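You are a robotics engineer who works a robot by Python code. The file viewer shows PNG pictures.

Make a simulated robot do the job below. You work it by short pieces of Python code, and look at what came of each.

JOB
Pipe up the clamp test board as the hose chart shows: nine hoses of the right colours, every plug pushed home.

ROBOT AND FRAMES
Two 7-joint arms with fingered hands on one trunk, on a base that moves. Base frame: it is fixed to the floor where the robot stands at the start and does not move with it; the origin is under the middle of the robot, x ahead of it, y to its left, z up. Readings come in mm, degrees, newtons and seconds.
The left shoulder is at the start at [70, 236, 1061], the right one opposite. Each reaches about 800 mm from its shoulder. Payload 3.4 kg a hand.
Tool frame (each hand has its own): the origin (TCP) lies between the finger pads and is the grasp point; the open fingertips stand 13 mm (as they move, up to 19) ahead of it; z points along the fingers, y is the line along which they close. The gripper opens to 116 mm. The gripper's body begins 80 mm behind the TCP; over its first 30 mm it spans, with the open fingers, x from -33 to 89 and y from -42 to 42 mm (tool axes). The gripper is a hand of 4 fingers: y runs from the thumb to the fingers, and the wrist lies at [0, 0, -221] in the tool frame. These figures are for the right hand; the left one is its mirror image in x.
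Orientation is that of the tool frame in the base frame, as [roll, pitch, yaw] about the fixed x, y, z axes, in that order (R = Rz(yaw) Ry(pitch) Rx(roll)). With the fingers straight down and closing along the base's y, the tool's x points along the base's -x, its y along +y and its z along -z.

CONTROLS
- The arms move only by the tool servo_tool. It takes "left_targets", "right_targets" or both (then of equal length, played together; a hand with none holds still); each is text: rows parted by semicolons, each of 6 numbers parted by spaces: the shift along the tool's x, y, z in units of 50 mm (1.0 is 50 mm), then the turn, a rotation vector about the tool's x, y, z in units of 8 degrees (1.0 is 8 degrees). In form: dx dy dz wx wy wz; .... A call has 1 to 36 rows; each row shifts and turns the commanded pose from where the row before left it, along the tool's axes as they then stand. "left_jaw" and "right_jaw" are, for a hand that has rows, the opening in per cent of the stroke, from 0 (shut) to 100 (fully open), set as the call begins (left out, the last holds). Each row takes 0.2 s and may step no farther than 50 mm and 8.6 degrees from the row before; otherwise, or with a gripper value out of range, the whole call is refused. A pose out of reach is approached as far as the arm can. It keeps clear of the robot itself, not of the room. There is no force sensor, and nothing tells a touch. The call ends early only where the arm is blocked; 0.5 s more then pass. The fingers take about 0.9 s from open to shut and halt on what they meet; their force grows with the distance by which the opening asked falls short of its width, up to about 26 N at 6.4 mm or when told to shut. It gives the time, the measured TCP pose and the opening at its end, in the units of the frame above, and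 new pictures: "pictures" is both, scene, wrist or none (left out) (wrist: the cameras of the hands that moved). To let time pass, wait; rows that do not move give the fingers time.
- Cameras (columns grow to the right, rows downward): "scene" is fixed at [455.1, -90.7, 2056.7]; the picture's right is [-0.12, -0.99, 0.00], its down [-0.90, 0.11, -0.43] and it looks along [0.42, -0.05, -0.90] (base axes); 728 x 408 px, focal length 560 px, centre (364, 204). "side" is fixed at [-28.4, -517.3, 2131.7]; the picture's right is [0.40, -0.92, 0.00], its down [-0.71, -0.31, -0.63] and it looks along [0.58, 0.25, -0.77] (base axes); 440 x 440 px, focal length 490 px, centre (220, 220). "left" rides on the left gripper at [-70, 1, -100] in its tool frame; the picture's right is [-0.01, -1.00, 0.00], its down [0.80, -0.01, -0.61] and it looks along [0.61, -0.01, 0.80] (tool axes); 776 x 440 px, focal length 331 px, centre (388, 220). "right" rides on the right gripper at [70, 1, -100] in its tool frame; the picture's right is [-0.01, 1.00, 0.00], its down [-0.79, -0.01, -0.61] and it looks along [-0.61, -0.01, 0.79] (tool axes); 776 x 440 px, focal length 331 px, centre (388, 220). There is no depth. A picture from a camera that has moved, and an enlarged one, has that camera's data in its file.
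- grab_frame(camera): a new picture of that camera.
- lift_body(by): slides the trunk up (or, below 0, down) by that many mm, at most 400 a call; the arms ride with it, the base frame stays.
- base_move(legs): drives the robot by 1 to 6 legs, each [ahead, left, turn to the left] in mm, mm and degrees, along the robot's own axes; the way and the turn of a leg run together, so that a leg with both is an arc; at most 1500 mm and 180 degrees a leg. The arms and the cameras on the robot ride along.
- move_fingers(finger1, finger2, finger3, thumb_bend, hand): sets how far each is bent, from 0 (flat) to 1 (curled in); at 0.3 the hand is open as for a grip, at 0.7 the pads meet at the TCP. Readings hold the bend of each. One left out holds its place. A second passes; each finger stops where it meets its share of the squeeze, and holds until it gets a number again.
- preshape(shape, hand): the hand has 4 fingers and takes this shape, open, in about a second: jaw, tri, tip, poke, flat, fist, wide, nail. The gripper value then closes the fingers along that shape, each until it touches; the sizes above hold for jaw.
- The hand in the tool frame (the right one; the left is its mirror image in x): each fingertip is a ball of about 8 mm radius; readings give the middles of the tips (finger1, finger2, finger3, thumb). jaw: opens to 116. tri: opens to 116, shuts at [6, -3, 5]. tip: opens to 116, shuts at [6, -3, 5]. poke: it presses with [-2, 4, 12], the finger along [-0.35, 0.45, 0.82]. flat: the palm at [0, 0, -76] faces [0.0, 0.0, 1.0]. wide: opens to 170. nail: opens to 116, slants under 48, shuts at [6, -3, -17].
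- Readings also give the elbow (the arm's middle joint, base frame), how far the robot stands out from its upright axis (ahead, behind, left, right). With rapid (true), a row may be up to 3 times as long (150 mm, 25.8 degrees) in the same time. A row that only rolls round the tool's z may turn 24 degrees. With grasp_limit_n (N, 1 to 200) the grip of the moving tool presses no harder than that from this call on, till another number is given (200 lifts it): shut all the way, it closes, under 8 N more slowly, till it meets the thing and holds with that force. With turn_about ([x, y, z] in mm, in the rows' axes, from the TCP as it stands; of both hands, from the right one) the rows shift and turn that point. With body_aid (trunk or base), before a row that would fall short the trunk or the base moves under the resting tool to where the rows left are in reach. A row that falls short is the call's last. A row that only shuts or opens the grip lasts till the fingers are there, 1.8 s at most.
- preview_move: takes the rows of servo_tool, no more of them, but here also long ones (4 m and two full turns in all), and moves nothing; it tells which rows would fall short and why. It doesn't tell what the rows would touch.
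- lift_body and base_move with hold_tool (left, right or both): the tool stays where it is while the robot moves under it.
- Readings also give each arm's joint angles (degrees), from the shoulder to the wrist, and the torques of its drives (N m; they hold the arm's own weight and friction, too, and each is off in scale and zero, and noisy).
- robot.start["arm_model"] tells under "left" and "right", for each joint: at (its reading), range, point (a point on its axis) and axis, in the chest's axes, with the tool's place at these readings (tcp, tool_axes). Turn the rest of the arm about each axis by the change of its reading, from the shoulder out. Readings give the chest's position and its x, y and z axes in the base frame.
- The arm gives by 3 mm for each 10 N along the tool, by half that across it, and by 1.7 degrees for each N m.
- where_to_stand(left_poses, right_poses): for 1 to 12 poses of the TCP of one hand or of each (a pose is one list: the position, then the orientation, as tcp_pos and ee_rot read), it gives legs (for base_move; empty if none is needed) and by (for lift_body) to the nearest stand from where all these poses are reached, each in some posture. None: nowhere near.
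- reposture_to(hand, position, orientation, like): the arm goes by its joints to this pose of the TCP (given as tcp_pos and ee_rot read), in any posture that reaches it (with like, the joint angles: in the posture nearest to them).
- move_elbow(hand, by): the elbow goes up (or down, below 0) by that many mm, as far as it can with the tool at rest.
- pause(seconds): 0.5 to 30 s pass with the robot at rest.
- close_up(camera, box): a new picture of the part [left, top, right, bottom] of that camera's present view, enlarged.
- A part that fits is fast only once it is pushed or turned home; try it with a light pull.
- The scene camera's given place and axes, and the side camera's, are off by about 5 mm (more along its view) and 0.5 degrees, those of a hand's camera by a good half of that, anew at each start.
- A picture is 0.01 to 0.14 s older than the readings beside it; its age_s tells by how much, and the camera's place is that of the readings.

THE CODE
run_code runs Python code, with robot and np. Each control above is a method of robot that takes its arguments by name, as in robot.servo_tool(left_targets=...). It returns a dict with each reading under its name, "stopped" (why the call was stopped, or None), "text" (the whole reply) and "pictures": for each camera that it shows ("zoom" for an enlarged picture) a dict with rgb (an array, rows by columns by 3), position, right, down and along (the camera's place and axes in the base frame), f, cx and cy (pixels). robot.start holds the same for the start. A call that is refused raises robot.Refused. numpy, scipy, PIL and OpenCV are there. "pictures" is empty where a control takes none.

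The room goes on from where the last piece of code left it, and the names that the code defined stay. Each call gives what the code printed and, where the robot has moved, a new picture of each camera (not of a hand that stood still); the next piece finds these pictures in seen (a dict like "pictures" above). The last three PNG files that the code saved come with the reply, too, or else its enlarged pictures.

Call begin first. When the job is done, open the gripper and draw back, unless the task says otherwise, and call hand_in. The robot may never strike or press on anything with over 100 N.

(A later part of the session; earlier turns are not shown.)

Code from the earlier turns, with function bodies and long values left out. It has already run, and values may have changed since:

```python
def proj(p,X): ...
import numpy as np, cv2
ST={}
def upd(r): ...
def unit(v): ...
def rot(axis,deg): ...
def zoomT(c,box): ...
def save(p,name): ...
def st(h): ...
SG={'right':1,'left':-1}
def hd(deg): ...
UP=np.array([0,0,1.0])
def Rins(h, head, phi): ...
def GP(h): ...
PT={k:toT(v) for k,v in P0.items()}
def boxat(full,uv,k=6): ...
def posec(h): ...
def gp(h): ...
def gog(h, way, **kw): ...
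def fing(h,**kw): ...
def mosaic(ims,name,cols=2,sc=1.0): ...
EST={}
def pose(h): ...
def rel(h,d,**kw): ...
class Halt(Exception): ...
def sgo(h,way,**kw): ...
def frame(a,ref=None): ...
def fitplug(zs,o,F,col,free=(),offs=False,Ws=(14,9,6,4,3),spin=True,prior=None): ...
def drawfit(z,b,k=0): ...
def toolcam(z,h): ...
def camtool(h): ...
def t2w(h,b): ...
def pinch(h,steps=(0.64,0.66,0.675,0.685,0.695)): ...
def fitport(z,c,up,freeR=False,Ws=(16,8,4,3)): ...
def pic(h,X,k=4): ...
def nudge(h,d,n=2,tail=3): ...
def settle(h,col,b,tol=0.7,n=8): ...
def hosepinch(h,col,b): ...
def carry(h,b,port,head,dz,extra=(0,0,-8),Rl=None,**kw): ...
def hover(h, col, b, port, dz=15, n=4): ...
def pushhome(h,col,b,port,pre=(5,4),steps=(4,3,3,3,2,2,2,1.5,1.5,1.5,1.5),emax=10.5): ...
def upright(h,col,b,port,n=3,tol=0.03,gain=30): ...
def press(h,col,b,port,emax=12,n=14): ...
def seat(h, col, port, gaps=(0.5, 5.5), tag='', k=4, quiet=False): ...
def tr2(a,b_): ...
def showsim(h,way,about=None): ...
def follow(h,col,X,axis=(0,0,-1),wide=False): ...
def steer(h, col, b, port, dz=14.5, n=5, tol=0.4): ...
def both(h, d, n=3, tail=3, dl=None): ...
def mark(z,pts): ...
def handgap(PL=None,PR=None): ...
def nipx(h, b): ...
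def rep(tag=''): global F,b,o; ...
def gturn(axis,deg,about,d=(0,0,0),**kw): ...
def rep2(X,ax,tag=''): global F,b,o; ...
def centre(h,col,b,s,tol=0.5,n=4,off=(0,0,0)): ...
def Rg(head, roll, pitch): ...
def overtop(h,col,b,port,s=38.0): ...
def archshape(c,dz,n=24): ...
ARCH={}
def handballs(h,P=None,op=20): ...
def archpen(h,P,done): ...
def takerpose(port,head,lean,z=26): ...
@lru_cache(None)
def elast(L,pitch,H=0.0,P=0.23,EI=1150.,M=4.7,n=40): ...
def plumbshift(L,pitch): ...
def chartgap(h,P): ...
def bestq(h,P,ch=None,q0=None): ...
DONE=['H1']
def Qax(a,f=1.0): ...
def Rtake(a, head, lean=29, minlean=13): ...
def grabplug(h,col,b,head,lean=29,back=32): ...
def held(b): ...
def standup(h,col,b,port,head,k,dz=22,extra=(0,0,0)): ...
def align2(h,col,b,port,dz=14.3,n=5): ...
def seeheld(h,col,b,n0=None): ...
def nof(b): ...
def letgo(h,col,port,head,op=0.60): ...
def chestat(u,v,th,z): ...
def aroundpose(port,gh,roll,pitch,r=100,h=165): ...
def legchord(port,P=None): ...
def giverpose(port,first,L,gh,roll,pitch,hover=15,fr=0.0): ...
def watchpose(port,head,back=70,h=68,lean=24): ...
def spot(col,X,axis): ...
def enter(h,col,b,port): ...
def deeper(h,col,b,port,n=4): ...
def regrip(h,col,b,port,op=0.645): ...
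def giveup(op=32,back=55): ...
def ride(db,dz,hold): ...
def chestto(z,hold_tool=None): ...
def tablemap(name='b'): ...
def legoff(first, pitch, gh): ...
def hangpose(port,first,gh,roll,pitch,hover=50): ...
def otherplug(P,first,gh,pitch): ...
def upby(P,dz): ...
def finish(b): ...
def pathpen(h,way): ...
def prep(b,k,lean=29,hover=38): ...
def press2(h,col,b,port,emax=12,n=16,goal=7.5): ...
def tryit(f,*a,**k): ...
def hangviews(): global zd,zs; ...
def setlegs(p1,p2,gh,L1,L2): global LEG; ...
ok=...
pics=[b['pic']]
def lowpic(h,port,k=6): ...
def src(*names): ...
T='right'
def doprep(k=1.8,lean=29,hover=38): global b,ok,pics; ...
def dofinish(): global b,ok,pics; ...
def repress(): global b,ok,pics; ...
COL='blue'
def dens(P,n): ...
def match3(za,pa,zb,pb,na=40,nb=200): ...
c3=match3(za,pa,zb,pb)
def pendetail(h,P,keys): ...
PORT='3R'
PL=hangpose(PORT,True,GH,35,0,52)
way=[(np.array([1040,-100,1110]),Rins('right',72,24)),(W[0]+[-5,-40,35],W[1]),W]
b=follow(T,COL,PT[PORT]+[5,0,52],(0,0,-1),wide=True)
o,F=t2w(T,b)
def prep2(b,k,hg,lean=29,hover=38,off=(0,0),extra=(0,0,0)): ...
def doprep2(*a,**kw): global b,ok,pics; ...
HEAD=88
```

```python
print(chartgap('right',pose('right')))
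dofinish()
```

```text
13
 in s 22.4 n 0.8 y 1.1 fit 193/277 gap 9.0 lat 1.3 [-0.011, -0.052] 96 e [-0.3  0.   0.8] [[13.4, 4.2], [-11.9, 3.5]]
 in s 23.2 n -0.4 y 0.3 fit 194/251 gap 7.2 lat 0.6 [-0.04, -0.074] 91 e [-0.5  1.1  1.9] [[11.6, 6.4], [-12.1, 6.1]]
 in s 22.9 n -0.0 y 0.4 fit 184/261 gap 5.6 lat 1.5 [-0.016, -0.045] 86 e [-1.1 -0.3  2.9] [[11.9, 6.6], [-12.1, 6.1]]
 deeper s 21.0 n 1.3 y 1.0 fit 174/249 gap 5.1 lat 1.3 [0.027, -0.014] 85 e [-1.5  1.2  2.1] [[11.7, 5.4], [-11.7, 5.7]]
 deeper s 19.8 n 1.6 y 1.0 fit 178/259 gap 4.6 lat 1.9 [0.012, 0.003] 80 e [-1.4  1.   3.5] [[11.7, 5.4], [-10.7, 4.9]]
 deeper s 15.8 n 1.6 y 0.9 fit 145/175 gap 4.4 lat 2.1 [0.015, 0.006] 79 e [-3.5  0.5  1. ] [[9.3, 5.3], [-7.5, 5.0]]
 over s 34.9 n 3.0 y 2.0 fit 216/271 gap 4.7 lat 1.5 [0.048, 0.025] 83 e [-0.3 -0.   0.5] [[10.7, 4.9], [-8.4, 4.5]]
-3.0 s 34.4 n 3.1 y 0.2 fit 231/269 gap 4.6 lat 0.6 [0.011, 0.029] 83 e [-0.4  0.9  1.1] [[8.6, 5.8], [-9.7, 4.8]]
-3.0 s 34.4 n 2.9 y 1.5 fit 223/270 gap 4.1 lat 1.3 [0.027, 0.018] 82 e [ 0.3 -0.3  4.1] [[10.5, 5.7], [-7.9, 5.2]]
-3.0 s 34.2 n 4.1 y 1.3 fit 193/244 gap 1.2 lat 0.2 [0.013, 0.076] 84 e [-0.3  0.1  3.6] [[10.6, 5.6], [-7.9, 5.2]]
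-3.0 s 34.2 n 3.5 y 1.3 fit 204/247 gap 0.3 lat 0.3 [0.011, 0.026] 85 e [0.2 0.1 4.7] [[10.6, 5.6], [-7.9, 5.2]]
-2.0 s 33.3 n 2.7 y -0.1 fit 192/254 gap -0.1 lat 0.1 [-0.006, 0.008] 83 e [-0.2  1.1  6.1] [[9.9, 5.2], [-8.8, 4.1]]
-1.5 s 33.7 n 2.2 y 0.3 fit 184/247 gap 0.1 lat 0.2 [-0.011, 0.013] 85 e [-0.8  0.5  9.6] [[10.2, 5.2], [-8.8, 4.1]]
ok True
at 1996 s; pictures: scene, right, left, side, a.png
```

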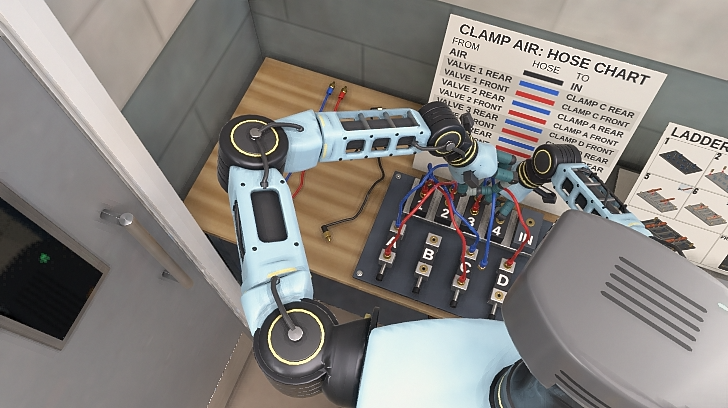

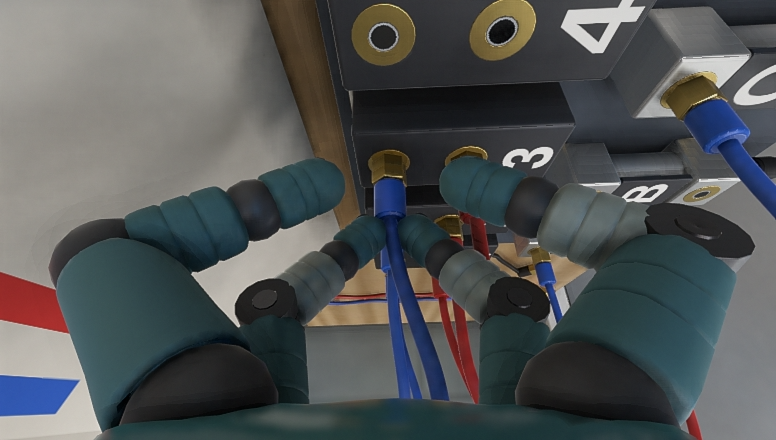

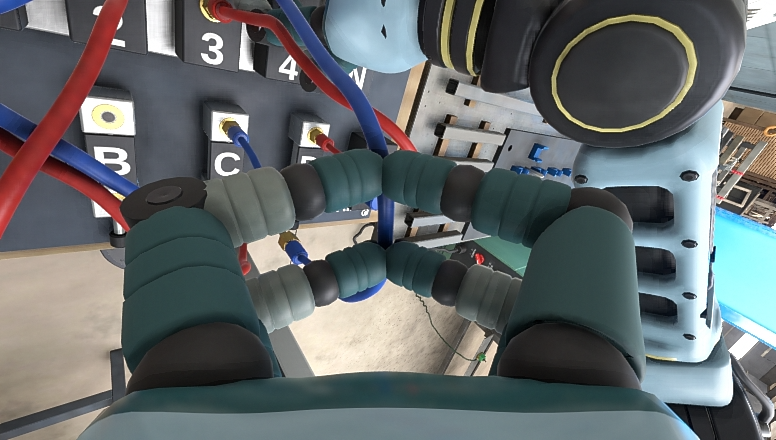

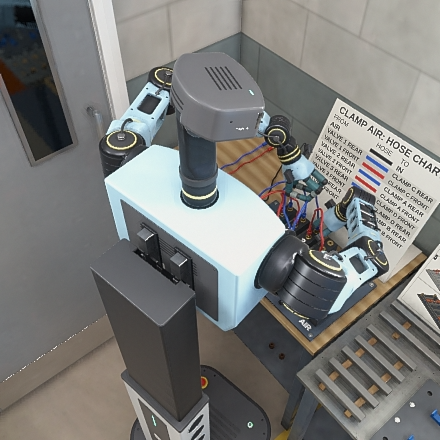

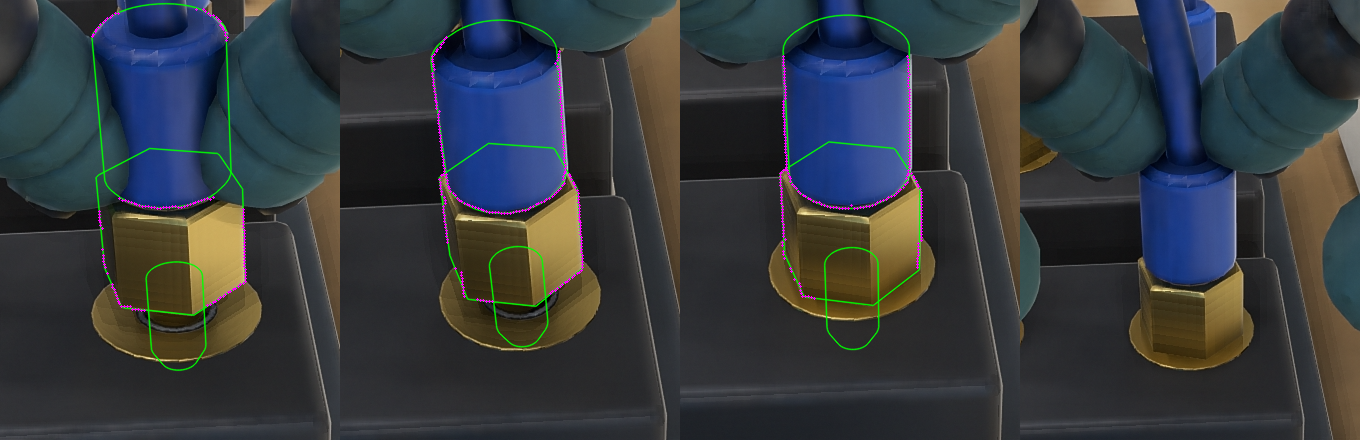

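```python
b=letgo(T,COL,PORT,HEAD,0.615); p0=b['pic']
sgo('right',[watchpose(PORT,85,85,62,26)],step=10)
mosaic([p0,lowpic('right','3R')],'a')
ARCH['H6']=dens(np.vstack([c3[:,:3],PT['DR']+[0,0,29]]),30)
res=[]
for gh in (20,28,36,44,52):
    for roll in (0,10,20,30):
        for pitch in (4,10,16,22):
            PL=hangpose('DF',False,gh,roll,pitch,32);a=archpen('left',PL,DONE)
            res.append((min(a.values()),gh,roll,pitch,PL[0].round().tolist(),list(a.values()),round(legchord('3R',PL)),handgap(PL,takerpose('DF',40,29,60))[0]))
for r in sorted(res,key=lambda r:-r[0])[:40]: print(r)
for h_ in (10,20,30,40,50,60): PR=takerpose('DF',h_,29);print(h_,archpen('right',PR,DONE),bestq('right',PR)[:2])
```

```text
free s 35.2 n 4.1 y 1.0 fit 235/277 gap 0.2 lat 1.1 [0.011, 0.022] 83 e [-1.1  0.7 -1.5] [[20.6, 4.4], [-20.8, 5.1]]
3R elev 29.4 px/mm 8.3
(32, 52, 10, 22, [927.0, 58.0, 1091.0], [48, 37, 121, 94, 32], 212, 74.0)
(31, 44, 20, 22, [939.0, 46.0, 1092.0], [42, 31, 112, 84, 31], 206, 80.0)
(31, 52, 20, 22, [929.0, 56.0, 1092.0], [46, 31, 118, 88, 39], 212, 75.0)
(27, 52, 10, 16, [931.0, 62.0, 1085.0], [37, 27, 112, 84, 28], 202, 90.0)
(25, 52, 0, 22, [926.0, 59.0, 1091.0], [46, 41, 122, 98, 25], 212, 76.0)
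(24, 44, 10, 22, [938.0, 48.0, 1091.0], [44, 38, 117, 91, 24], 206, 77.0)
(24, 44, 30, 22, [940.0, 44.0, 1093.0], [40, 24, 106, 77, 37], 206, 85.0)
(24, 52, 30, 22, [930.0, 55.0, 1093.0], [44, 24, 114, 81, 46], 212, 79.0)
(22, 36, 20, 22, [948.0, 34.0, 1092.0], [40, 32, 107, 82, 22], 202, 84.0)
(22, 44, 20, 16, [943.0, 50.0, 1085.0], [31, 22, 102, 73, 23], 195, 95.0)
(21, 36, 30, 22, [949.0, 33.0, 1093.0], [34, 21, 101, 75, 24], 202, 91.0)
(20, 52, 20, 16, [932.0, 61.0, 1085.0], [36, 20, 109, 78, 34], 202, 91.0)
(19, 36, 10, 22, [947.0, 36.0, 1091.0], [46, 43, 114, 90, 19], 202, 79.0)
(19, 52, 0, 16, [929.0, 63.0, 1084.0], [35, 32, 113, 88, 19], 202, 92.0)
(17, 44, 0, 22, [937.0, 49.0, 1091.0], [46, 45, 121, 98, 17], 206, 77.0)
(16, 28, 30, 22, [956.0, 20.0, 1093.0], [32, 24, 99, 77, 16], 200, 90.0)
(16, 36, 0, 22, [946.0, 38.0, 1091.0], [48, 51, 121, 99, 16], 202, 77.0)
(16, 44, 10, 16, [942.0, 51.0, 1085.0], [33, 28, 107, 80, 16], 195, 93.0)
(16, 52, 10, 10, [934.0, 66.0, 1077.0], [26, 16, 103, 73, 22], 193, 105.0)
(15, 36, 20, 16, [953.0, 38.0, 1085.0], [29, 22, 97, 72, 15], 191, 98.0)
(14, 28, 20, 22, [956.0, 21.0, 1092.0], [39, 34, 105, 84, 14], 200, 88.0)
(14, 44, 30, 16, [944.0, 48.0, 1086.0], [29, 14, 97, 68, 30], 195, 98.0)
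(13, 52, 30, 16, [933.0, 59.0, 1086.0], [34, 13, 105, 72, 41], 202, 93.0)
(12, 28, 10, 22, [955.0, 23.0, 1091.0], [45, 45, 112, 92, 12], 200, 81.0)
(12, 36, 30, 16, [954.0, 36.0, 1086.0], [23, 12, 93, 67, 17], 191, 100.0)
(12, 44, 20, 10, [947.0, 53.0, 1078.0], [20, 12, 93, 64, 17], 185, 106.0)
(12, 52, 0, 10, [932.0, 67.0, 1077.0], [24, 22, 105, 77, 12], 193, 106.0)
(11, 20, 10, 22, [961.0, 10.0, 1091.0], [49, 49, 114, 98, 11], 201, 83.0)
(11, 36, 10, 16, [952.0, 39.0, 1085.0], [35, 33, 103, 80, 11], 191, 95.0)
(11, 44, 10, 10, [946.0, 55.0, 1077.0], [22, 18, 97, 69, 11], 185, 106.0)
(10, 20, 0, 22, [960.0, 12.0, 1091.0], [57, 59, 122, 107, 10], 201, 76.0)
(10, 52, 20, 10, [935.0, 65.0, 1078.0], [27, 10, 99, 68, 31], 193, 105.0)
(9, 20, 20, 22, [961.0, 8.0, 1092.0], [39, 39, 106, 89, 9], 201, 89.0)
(9, 28, 0, 22, [954.0, 25.0, 1091.0], [52, 56, 120, 102, 9], 200, 76.0)
(9, 44, 0, 16, [941.0, 53.0, 1084.0], [35, 35, 111, 88, 9], 195, 93.0)
(7, 20, 30, 22, [961.0, 6.0, 1093.0], [28, 31, 100, 82, 7], 201, 88.0)
(7, 36, 20, 10, [957.0, 41.0, 1078.0], [18, 13, 89, 63, 7], 180, 108.0)
(7, 44, 10, 4, [949.0, 58.0, 1070.0], [10, 10, 85, 59, 7], 175, 114.0)
(5, 28, 30, 16, [961.0, 22.0, 1086.0], [21, 19, 91, 69, 5], 189, 98.0)
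(5, 36, 0, 16, [951.0, 41.0, 1084.0], [38, 43, 109, 88, 5], 191, 93.0)
10 {'H1': 89, 'H2': 33, 'H3': 216, 'H4': 194, 'H6': 61} (33, [2, 30, -65, 110, -13, -73, -18])
20 {'H1': 92, 'H2': 42, 'H3': 224, 'H4': 201, 'H6': 57} (31, [2, 34, -64, 112, -10, -67, -27])
30 {'H1': 96, 'H2': 51, 'H3': 233, 'H4': 209, 'H6': 54} (30, [3, 38, -64, 114, -5, -61, -37])
40 {'H1': 99, 'H2': 57, 'H3': 242, 'H4': 217, 'H6': 51} (30, [2, 41, -62, 114, 2, -55, -49])
50 {'H1': 102, 'H2': 62, 'H3': 246, 'H4': 222, 'H6': 46} (30, [2, 43, -59, 113, 11, -50, -64])
60 {'H1': 99, 'H2': 66, 'H3': 242, 'H4': 218, 'H6': 40} (31, [10, 47, -65, 112, 21, -45, -74])
at 2005 s; pictures: scene, right, side, a.png
```

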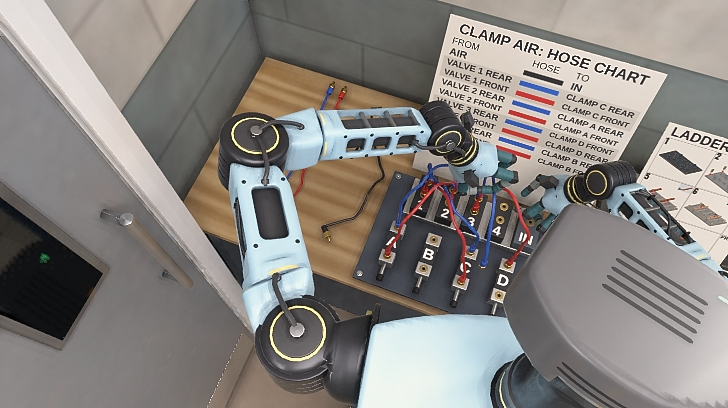

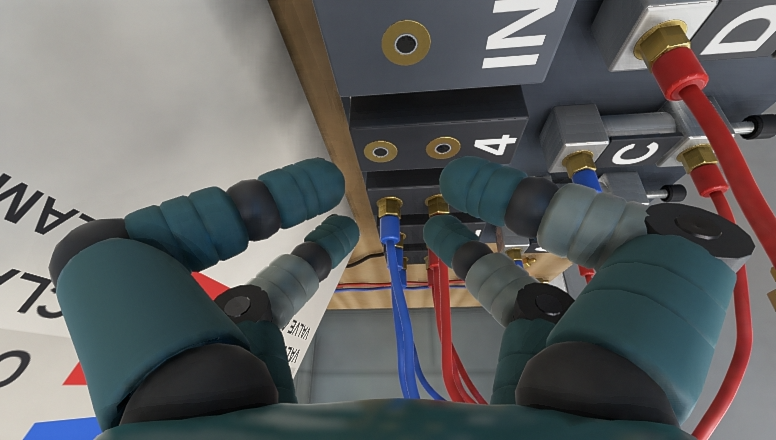

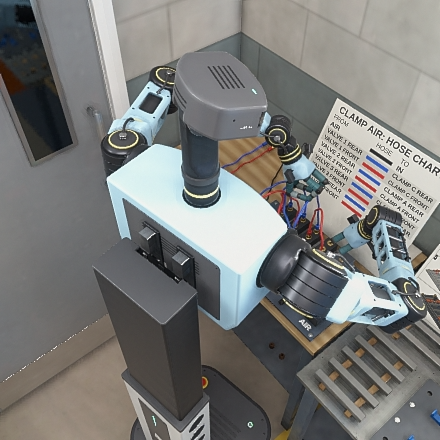

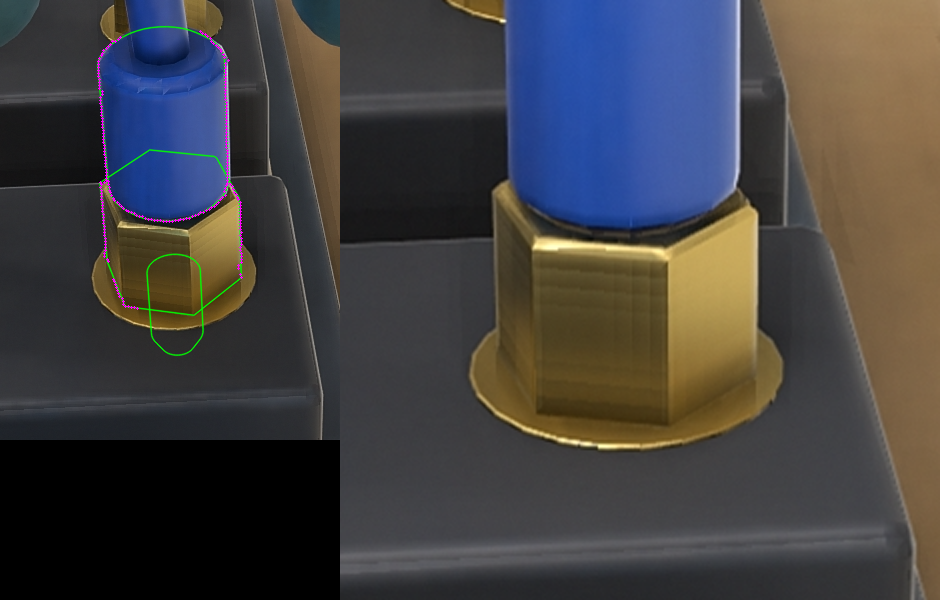

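```python
PORT='DF';HEAD=42;GH=42
PL=hangpose(PORT,False,GH,18,10,44)
W=watchpose(PORT,HEAD,62,70)
way=[(np.array([1045,-90,1010]),Rins('right',80,24)),(np.array([960,-140,1030]),Rins('right',62,24)),(np.array([840,-115,1010]),Rins('right',48,22)),W]
showsim('right',way);print(pathpen('right',way),W[0])
pl,Rl=pose('left');print(pl,legchord('3R'));P1=hangpose(PORT,False,32,26,6,66);print(P1[0],legchord('3R',P1),PL[0],legchord('3R',PL),pathpen('left',[P1,PL]),handgap(PL,W));showsim('left',[P1,PL])
```

```text
right q [2, 54, -64, 131, 6, -62, -47] margin 8 err 0 elb [ 671. -428. 1241.] wr [ 733. -139. 1164.] | every row is in reach
[40, 52, 68, 99] [799.5 -79.2 961.6]
[ 986.1   66.1 1128.4] 206.40850704286862
[ 964.5   34.4 1107.4] 200.9459366054082 [ 949.3   50.7 1089.7] 193.4197459705141 [23, 22] (143.0, 9, 9)
left q [95, 17, -117, 105, -114, 55, 39] margin 30 err 0 elb [ 793.  339. 1429.] wr [ 876.   77. 1297.] | every row is in reach
at 2005 s; pictures: scene, side
```

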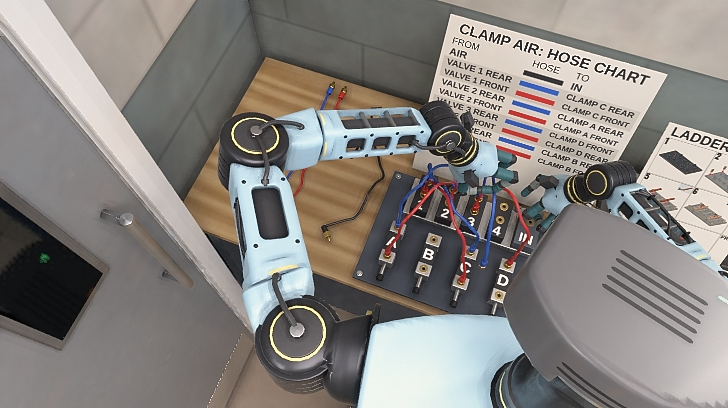

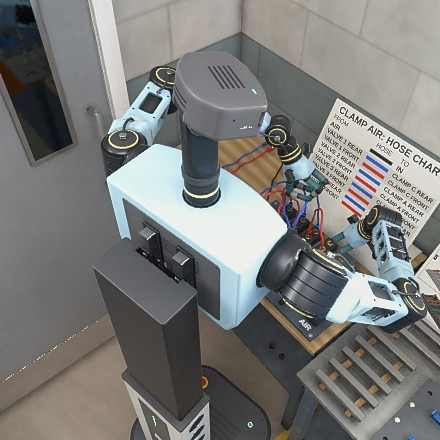

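```python
way[2]=(np.array([850,-108,992]),Rins('right',48,20))
sgo('right',way[:2],step=15,astep=4)
sgo('left',[P1,PL],step=6,astep=2.5)
sgo('right',way[2:],step=15,astep=4); st('right'); st('left')
b=spot(COL,PT[PORT]+[0,0,44],legoff(False,10,GH)[1]); print(b['txt']); mosaic([b['pic'],pic(T,PT[PORT]+[0,0,50],1.6)],'a')
```

```text
right p [799.2 -78.8 962.6] z [0.31, 0.27, -0.91] x [-0.68, -0.61, -0.41] q [2, 55, -65, 131, 5, -62, -46] elb [ 669.3 -430.6 1242.1] w 28.1
left p [ 949.4   50.7 1088.9] z [0.33, -0.12, -0.94] x [-0.74, -0.65, -0.18] q [94, 17, -116, 106, -115, 56, 39] elb [ 790.2  339.5 1425.4] w 0.0
  settled amp 0.5 after 2 s -0.0 n -11.9 y 1.8 phi 41.7 yaw 1.4 fit 104/188 sc 0.49
  plug at [-39.3 -32.1  67.5] [-0.239, -0.183, -0.954] tilt 17.5
s -0.0 n -11.9 y 1.8 phi 41.7 yaw 1.4 fit 104/188 sc 0.49
at 2041 s; pictures: scene, right, left, side, a.png
```

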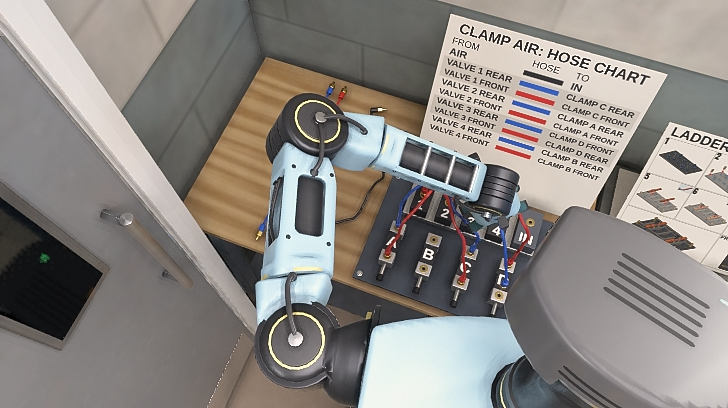

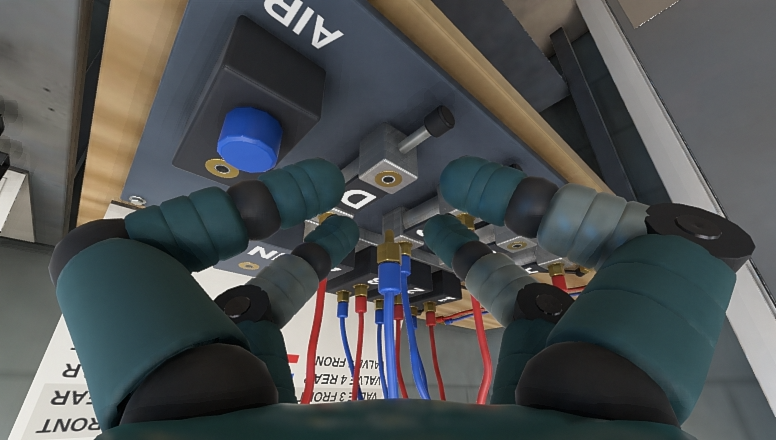

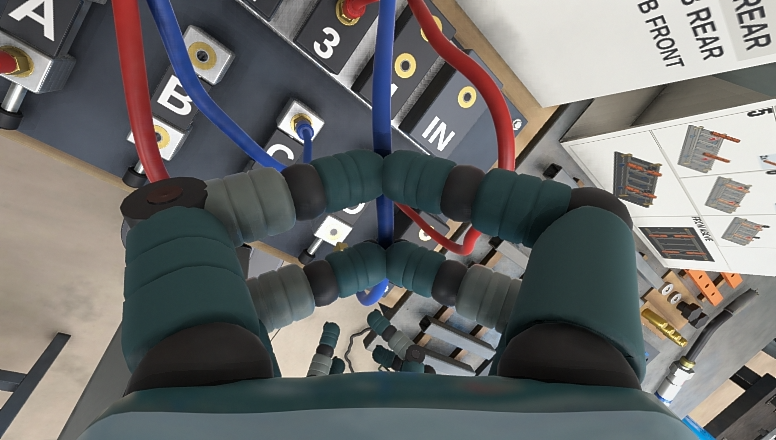

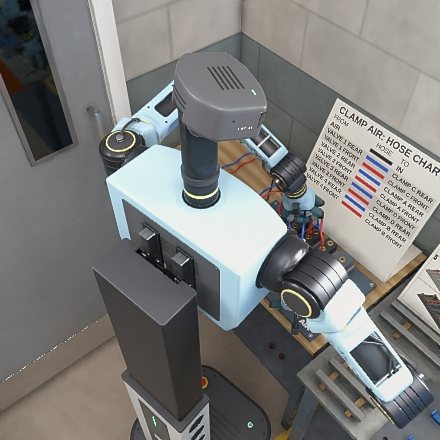

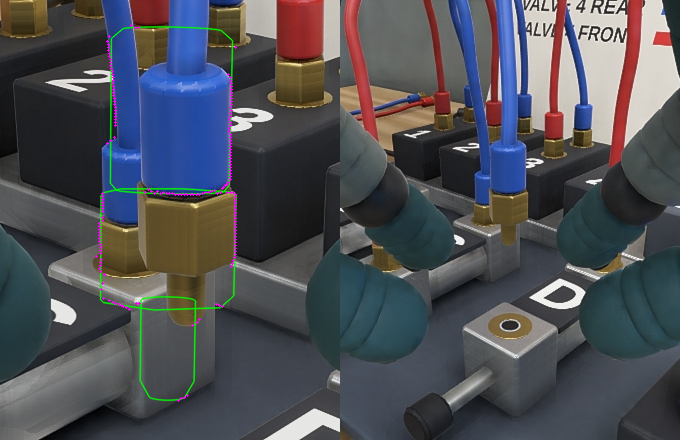

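```python
HEAD=33
sgo('right',[watchpose(PORT,HEAD,58,68)],step=8,astep=3)
b=follow(T,COL,PT[PORT]+[0,0,44],(0,0,-1),wide=True);b=settle(T,COL,b);o,F=t2w(T,b);print(b['txt'],o-PT[PORT],F[:,2].round(3).tolist());mosaic([b['pic'],pic(T,PT[PORT]+[0,0,60],1.6)],'a')
```

```text
settled amp 0.5 after 0 s 17.2 n -62.9 y 1.4 phi 25.6 yaw -0.7 fit 178/247 sc 0.82
s 17.2 n -62.9 y 1.4 phi 25.6 yaw -0.7 fit 178/247 sc 0.82 [ 2.9  3.  49.2] [-0.018, -0.024, -1.0]
at 2044 s; pictures: scene, right, side, a.png
```

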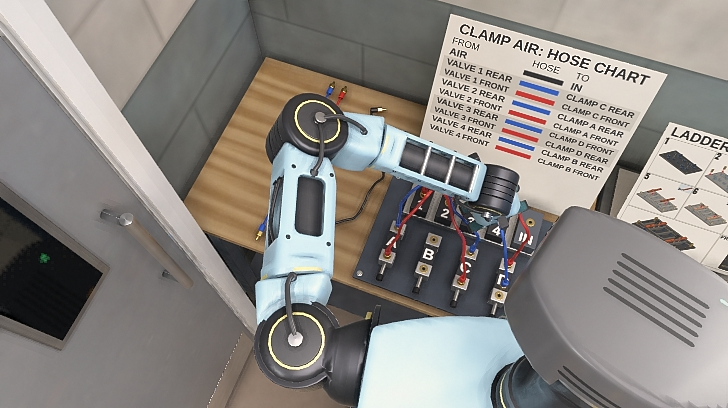

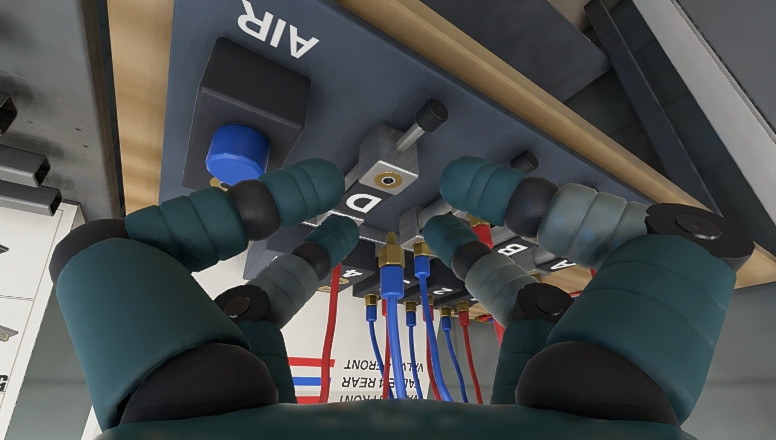

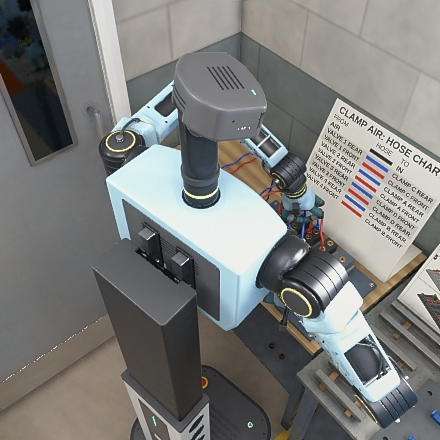

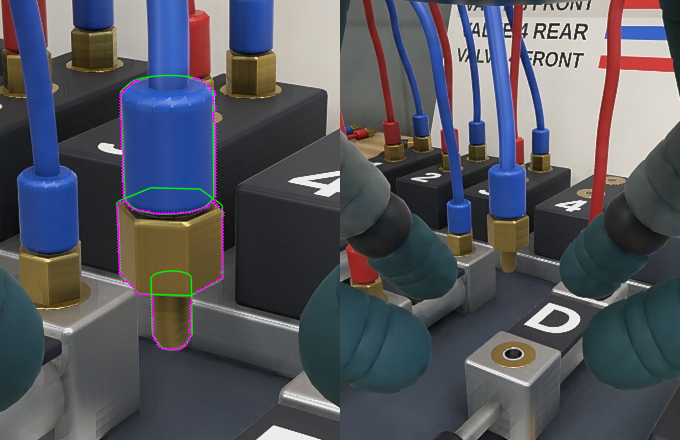

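```python
doprep2(1.7,HEAD,hover=38,off=(2,2),extra=(-14,-13,5)); print(legchord('3R'))
```

```text
settled amp 0.6 after 0 s 30.2 n -58.2 y 1.0 phi 22.8 yaw 0.0 fit 176/239 sc 0.82
  now at [-0.   0.9 39.2] [0.017, 0.013, -1.0]
  handgap (106.0, 9, 9) arches {'H1': 97, 'H2': 55, 'H3': 236, 'H4': 210, 'H6': 54}
  settled amp 0.4 after 1 s 22.9 n -33.1 y -0.2 phi 28.8 yaw 0.3 fit 195/277 sc 0.80
  centred s 23.0 n 1.4 y 0.1 phi 30.3 yaw 0.3 fit 243/333 sc 0.76
tips [[-18.9, 13.0, 5.3], [-18.9, -13.1, 5.8]]
  pinched s 23.7 n 0.4 y 0.5 phi 31.4 yaw -0.1 fit 208/277
  shift [-1.8 -1.2  0.6] handgap (87.0, 25, 9) arches {'H1': 96, 'H2': 54, 'H3': 237, 'H4': 212, 'H6': 53}
  stood s 23.8 n 0.5 y 0.6 phi 33.1 yaw -0.1 fit 219/281 [-0.024, -0.018, -1.0]
   s 23.8 n 0.5 y 0.6 phi 33.0 yaw -0.1 fit 215/279 | tip [-1.2 -0.5  9.8] axis [-0.023, -0.018] 119
   s 23.7 n 0.5 y 0.6 phi 33.7 yaw -0.0 fit 228/284 | tip [-0.9 -0.2  4.7] axis [-0.033, -0.022] 100
   s 23.7 n 0.6 y 0.6 phi 34.1 yaw -0.0 fit 230/282 | tip [-0.6 -0.1  2.8] axis [-0.008, -0.005] 92
ok True
186.64660226960615
at 2076 s; pictures: scene, right, left, side, a.png
```

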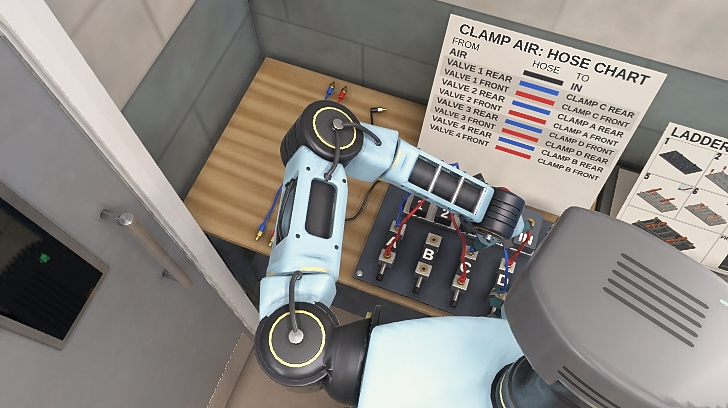

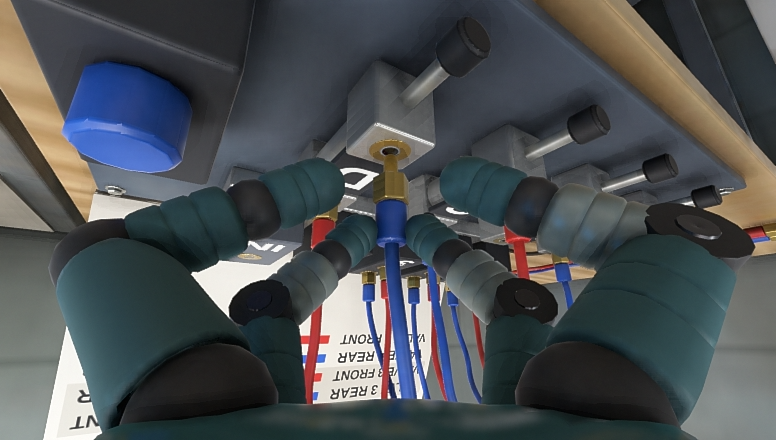

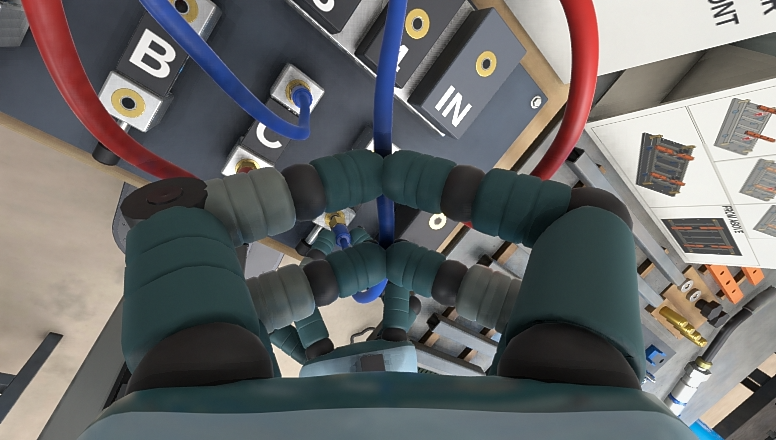

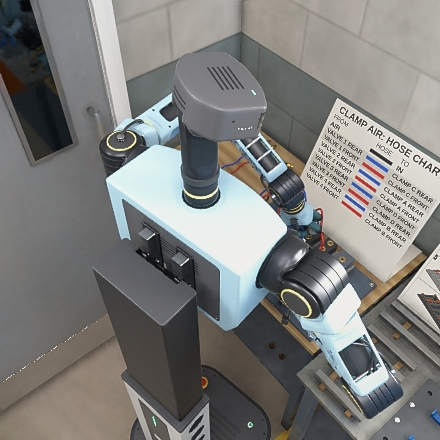

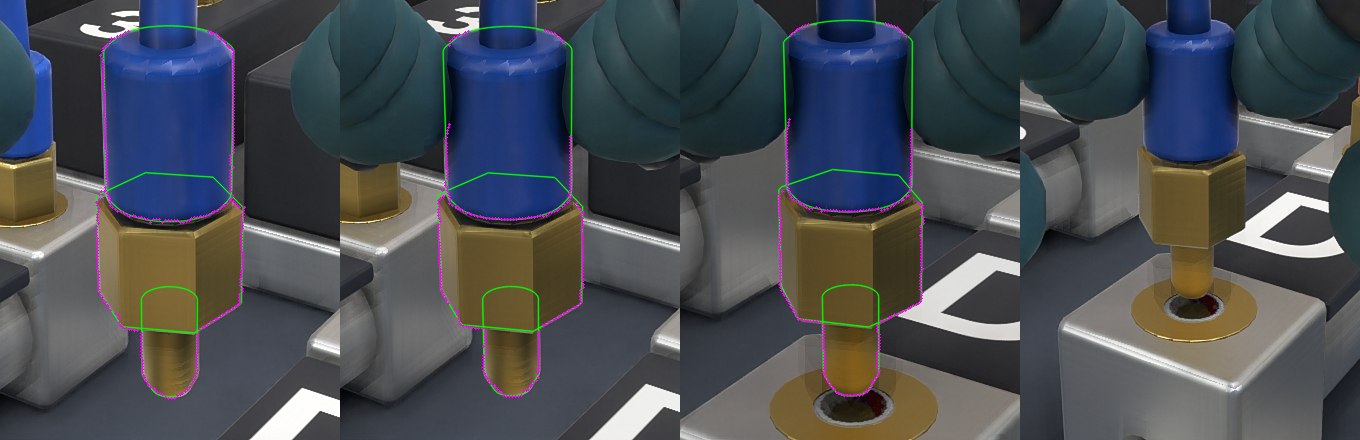

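```python
def btngap(P,h='right'):
    c,r=handballs(h,P);d=np.maximum(np.hypot(c[:,0]-861,c[:,1]+113.5)-14,0);dz=np.maximum(c[:,2]-919,0);g=np.hypot(d,dz)-r;return round(float(g.min()),1),int(g.argmin())
p,R=pose('right');print(gp('right')-PT[PORT],[btngap((p-[0,0,dz],R)) for dz in (0,10,18)])
if btngap((p-[0,0,18],R))[0]>6: dofinish()
```

```text
[ 0.4 -0.2 38.6] [(15.5, 12), (8.7, 12), (4.8, 11)]
at 2076 s; pictures: none, as the robot has not moved
```

```python
nudge(T,[0,0,3],1)
p,R=pose('right');g=gp('right');Rn=rot(UP,-15)@R
gog('right',[(g,Rn)],step=4,astep=2,K=0.3,tail=3);HEAD=18
b,ok=align2(T,COL,b,PORT);p,R=pose('right');print(ok,[btngap((p-[0,0,dz],R)) for dz in (0,10,18)],archpen('right',(p,R),DONE));st('right')
if ok and btngap((p-[0,0,18],R))[0]>10: dofinish()
```

```text
s 23.8 n 0.7 y 0.6 phi 33.9 yaw 0.0 fit 220/281 | tip [-0.9 -0.8  6.8] axis [-0.005, 0.002] 111
   s 23.8 n 0.6 y 0.6 phi 34.8 yaw 0.1 fit 195/285 | tip [-0.7  0.1  4. ] axis [-0.018, -0.004] 96
   s 23.8 n 0.6 y 0.6 phi 34.8 yaw 0.1 fit 203/283 | tip [-0.7 -0.1  4. ] axis [-0.019, -0.005] 94
True [(26.6, 12), (22.1, 12), (17.0, 11)] {'H1': 91, 'H2': 43, 'H3': 224, 'H4': 200, 'H6': 57}
right p [844.1 -30.9 927.2] z [0.53, 0.17, -0.83] x [-0.79, -0.26, -0.55] q [-3, 34, -62, 114, -18, -66, -25] elb [ 638.  -356.3 1177.7] w 28.1
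 in s 22.7 n -1.0 y -0.6 fit 216/265 gap 8.8 lat 0.5 [-0.097, -0.003] 89 e [ 0.1  0.8 -0.2] [[12.9, 5.3], [-14.4, 5.6]]
 in s 23.4 n -1.6 y 1.0 fit 73/128 gap 7.2 lat 2.6 [-0.004, -0.11] 87 e [-0.5 -1.   1.3] [[8.0, 5.0], [-14.3, 6.7]]
ok False
at 2086 s; pictures: scene, right, left, side, a.png
```

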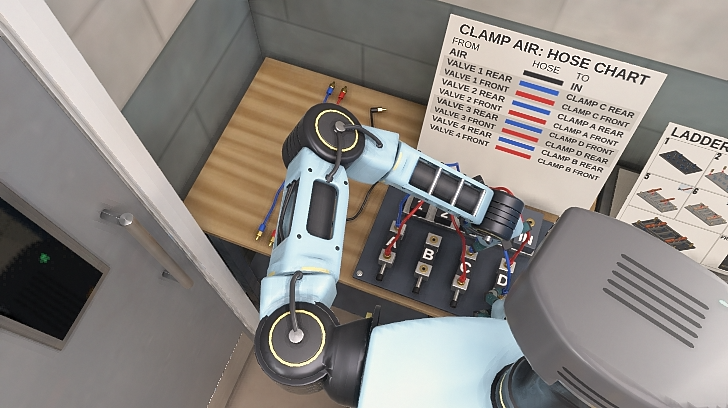

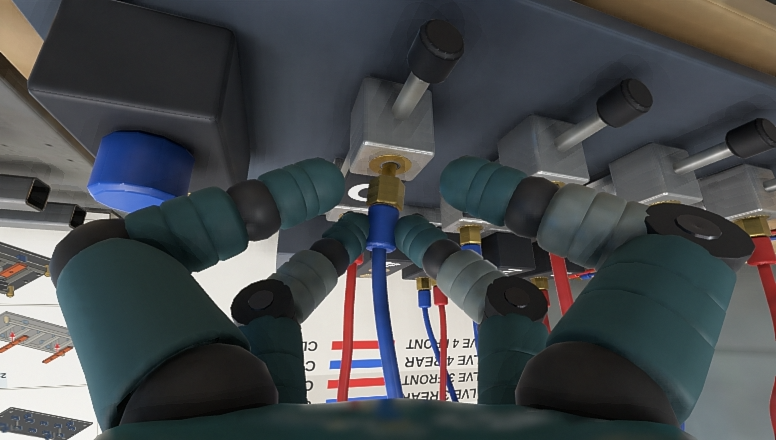

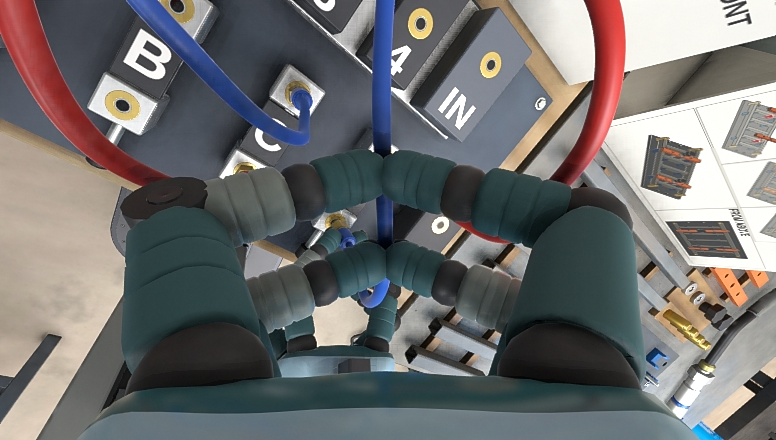

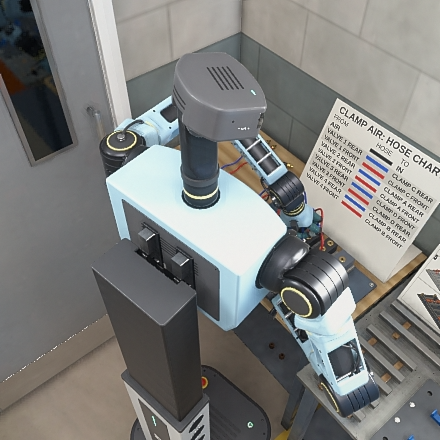

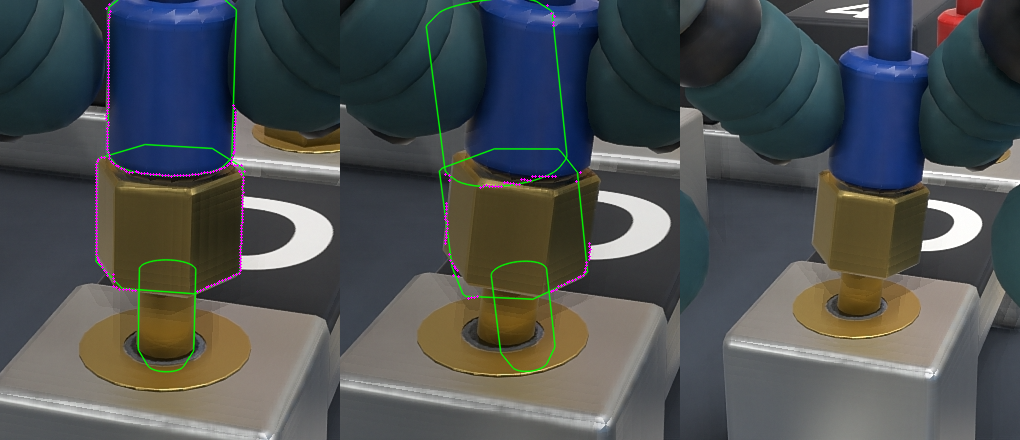

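```python
def seat(h,col,port,gaps=(0.5,5.5),tag='',k=4,quiet=False):
    old=ST.get('nonip');ST['nonip']=True;p,R=posec(h);c=R.T@(PT[port]-p);up=R.T@UP;ct=camtool(h)
    z=toolcam(zoomT(h,boxat(ct,proj(ct,c+up*(9+gaps[0]*0.8)),k)),h);q=0
    try:
        r=fitport(z,c,up)
        if r is not None and r[2]>45 and np.linalg.norm(r[0]-c)<3:
            v=unit(r[0]-ct['position']);d=r[0]-c;c=r[0]-v*(d@v)*0.7;q=r[2]
    except Exception as e: pass
    def prior(o,F):
        a=F[:,2];t=((c-o)@up)/(a@up);x=o+a*max(t,0)-c;x=x-up*(x@up);ti=a+up;return np.r_[np.tile(x*1.5,8),np.tile(ti*9,4)]
    best=None;Y=np.array([0,1.,0]);N=np.cross(Y,up)
    def tryone(g,Ws,ti=(0,0)):
        nonlocal best
        a=unit(-up+Y*ti[0]+N*ti[1]);b=fitplug([z],c-a*g,frame(a),col,spin=True,Ws=Ws,prior=prior)
        x=R@(b['o']-c);b['q']=b['n']-40*max(np.hypot(*x[:2])-2.2,0)-30*max(-x[2]-0.8,0)
        if best is None or b['q']>best['q']: best=b
    for g,Ws in [(g,(12,8,5,4,3)) for g in gaps]+[(gaps[0],(6,5,4,3))]: tryone(g,Ws)
    if best['n']<150:
        for ti in((.1,0),(-.1,0),(0,.1),(0,-.1),(.1,.1),(-.1,.1),(.1,-.1),(-.1,-.1)): tryone(gaps[0],(10,7,5,4,3),ti)
    b=best;b['c']=c;b['z']=z;b['a']=b['F'][:,2];b['pic']=drawfit(z,b)[::-1,::-1];b['sh']=R@(b['o']-c);b['aw']=R@b['a'];v=R@unit(b['o']-ct['position']);x=b['sh'][:2]+b['aw'][:2]*max(b['sh'][2],0);b['lat']=np.hypot(*x);b['sh']=b['sh']-v*(x@v[:2])/(v[:2]@v[:2]);ST['nonip']=old
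    d=GP(h)-b['o'];a=b['a'];n=unit(np.cross([0,1,0],a))*SG[h]
    b['txt']='s %.1f n %.1f y %.1f fit %d/%d'%(-d@a,-d@n,-(d-a*(d@a))[1],b['n'],b['tot'])
    if not quiet: print(tag,b['txt'],'gap %.1f lat %.1f'%(b['sh'][2],b['lat']),b['aw'][:2].round(3).tolist(),q,'e',ST['e'],[t[1:] for t in ST[h+'_fingertips'][1:3]])
    return b
b=seat(T,COL,PORT,(8.5,)); save(b['pic'],'a')
```

```text
s 22.7 n -3.8 y -3.6 fit 167/228 gap 7.3 lat 0.5 [-0.15, 0.079] 86 e [-0.5 -1.   1.3] [[8.0, 5.0], [-14.3, 6.7]]
at 2086 s; pictures: a.png
```

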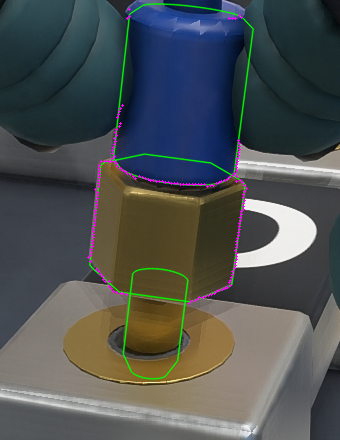

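```python
fing(T,finger2=0.66,finger3=0.66); b=seat(T,COL,PORT,(7.5,),tag='eased'); p1=b['pic']
nudge('left',[-8,-2,1],2); b=seat(T,COL,PORT,(7.5,),tag='giver'); p2=b['pic']
mosaic([p1,p2,pic(T,PT[PORT]+[0,0,30],2)],'a',3)
```

```text
eased s 20.3 n 1.7 y -0.2 fit 251/308 gap 8.5 lat 1.2 [0.011, 0.025] 89 e [-0.5 -1.   1.3] [[13.2, 5.2], [-15.8, 5.2]]
giver s 19.9 n 2.2 y -0.3 fit 219/292 gap 8.7 lat 1.3 [0.023, 0.03] 87 e [ 0.1  1.3 -1.1] [[12.4, 3.5], [-15.0, 4.5]]
at 2088 s; pictures: scene, left, side, a.png
```

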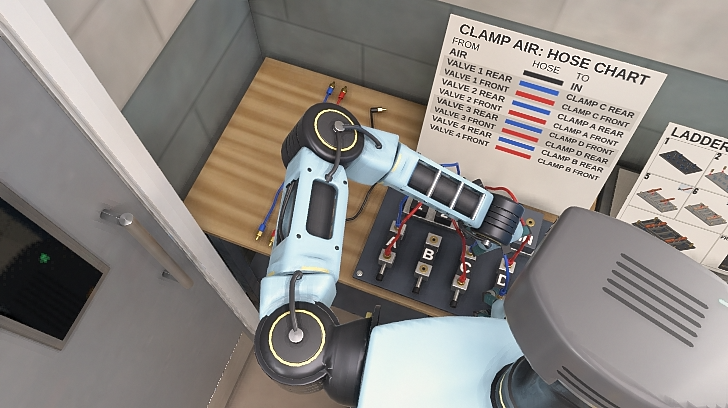

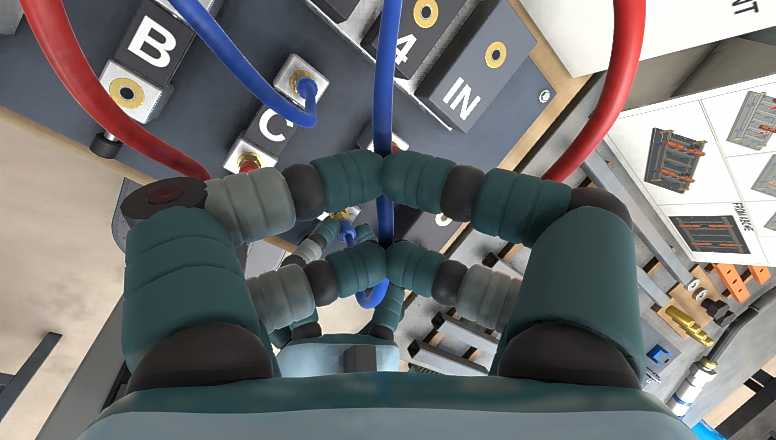

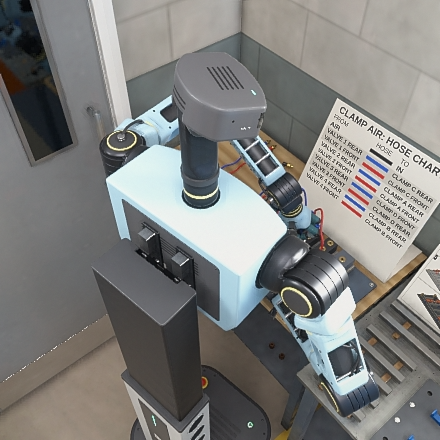

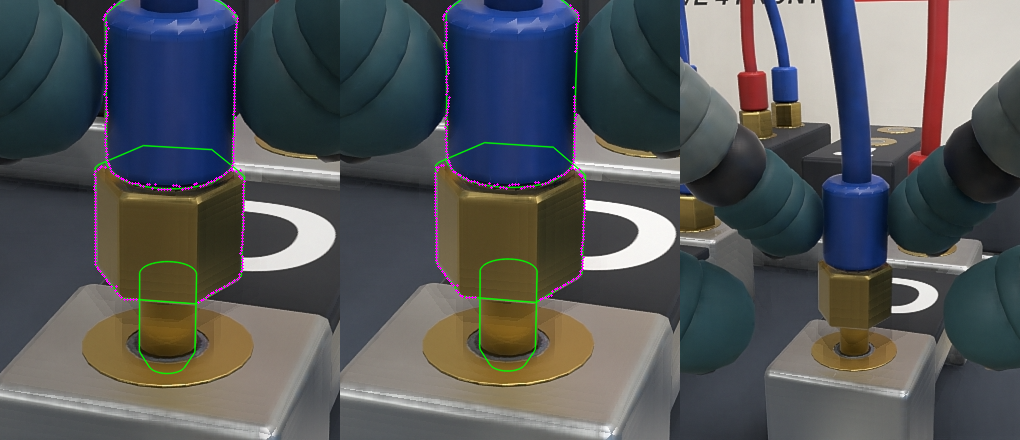

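```python
def enter2(h,col,b,port):
    pics=[b['pic']]
    for i in range(6):
        g=b['sh'][2];a=b['aw'];tl=np.hypot(*a[:2]);s=(GP(h)-b['o'])@-b['a']
        if (i and g>10.2) or tl>0.2 or b['n']<90: return b,False,pics+[b['pic']]
        if (g<6.0 and tl<0.08) or (g<6.8 and (ST['e'][2]>2.8 or s<16)) or s<13: break
        d=np.r_[a[:2]*13 if tl>0.03 else [0,0],-2.5 if tl<0.1 and g>=6.0 else 0];both(h,d,2,dl=[0,0,d[2]*0.7]);b=seat(h,col,port,(max(g-1.5,5.3),),tag=' in')
    return b,b['sh'][2]<7.3,pics+[b['pic']]
def finish2(b):
    b,ok,pics=enter2(T,COL,b,PORT)
    if not ok: return b,False,pics+[pic(T,PT[PORT]+[0,0,15],3)]
    b=deeper(T,COL,b,PORT);pics=[b['pic']]
    b=regrip(T,COL,b,PORT);pics.append(b['pic'])
    if b['sh'][2]>7.5 or b['n']<110 or np.hypot(*b['aw'][:2])>0.16: return b,False,pics+[pic(T,PT[PORT]+[0,0,20],3)]
    b,ok,p2=press2(T,COL,b,PORT);return b,ok,pics+p2[-2:]
EST[T]=posec(T);nudge(T,np.r_[-hd(HEAD)[:2]*0.9,2.2],1);pinch(T,(0.67,0.68,0.688));b=seat(T,COL,PORT,(8.5,),tag='pinched')
b,ok,pics=finish2(b);print(ok);mosaic(pics,'a',4)
```

```text
tips [[-19.1, 16.6, 5.2], [-19.6, -9.5, 4.1]]
pinched s 21.1 n 2.0 y 3.7 fit 201/255 gap 9.3 lat 0.3 [0.077, -0.079] 90 e [ 1.8  0.9 -0.2] [[16.6, 5.2], [-9.5, 4.1]]
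 in s 22.6 n -2.6 y 3.8 fit 161/240 gap 8.3 lat 0.7 [-0.063, -0.115] 89 e [0.9 0.7 0.8] [[16.6, 5.2], [-9.5, 4.1]]
 in s 23.2 n -9.9 y -2.0 fit 94/140 gap 5.8 lat 0.5 [-0.352, 0.086] 87 e [1.5 1.3 0.2] [[9.6, 3.7], [-16.1, 6.6]]
False
at 2095 s; pictures: scene, side, a.png
```

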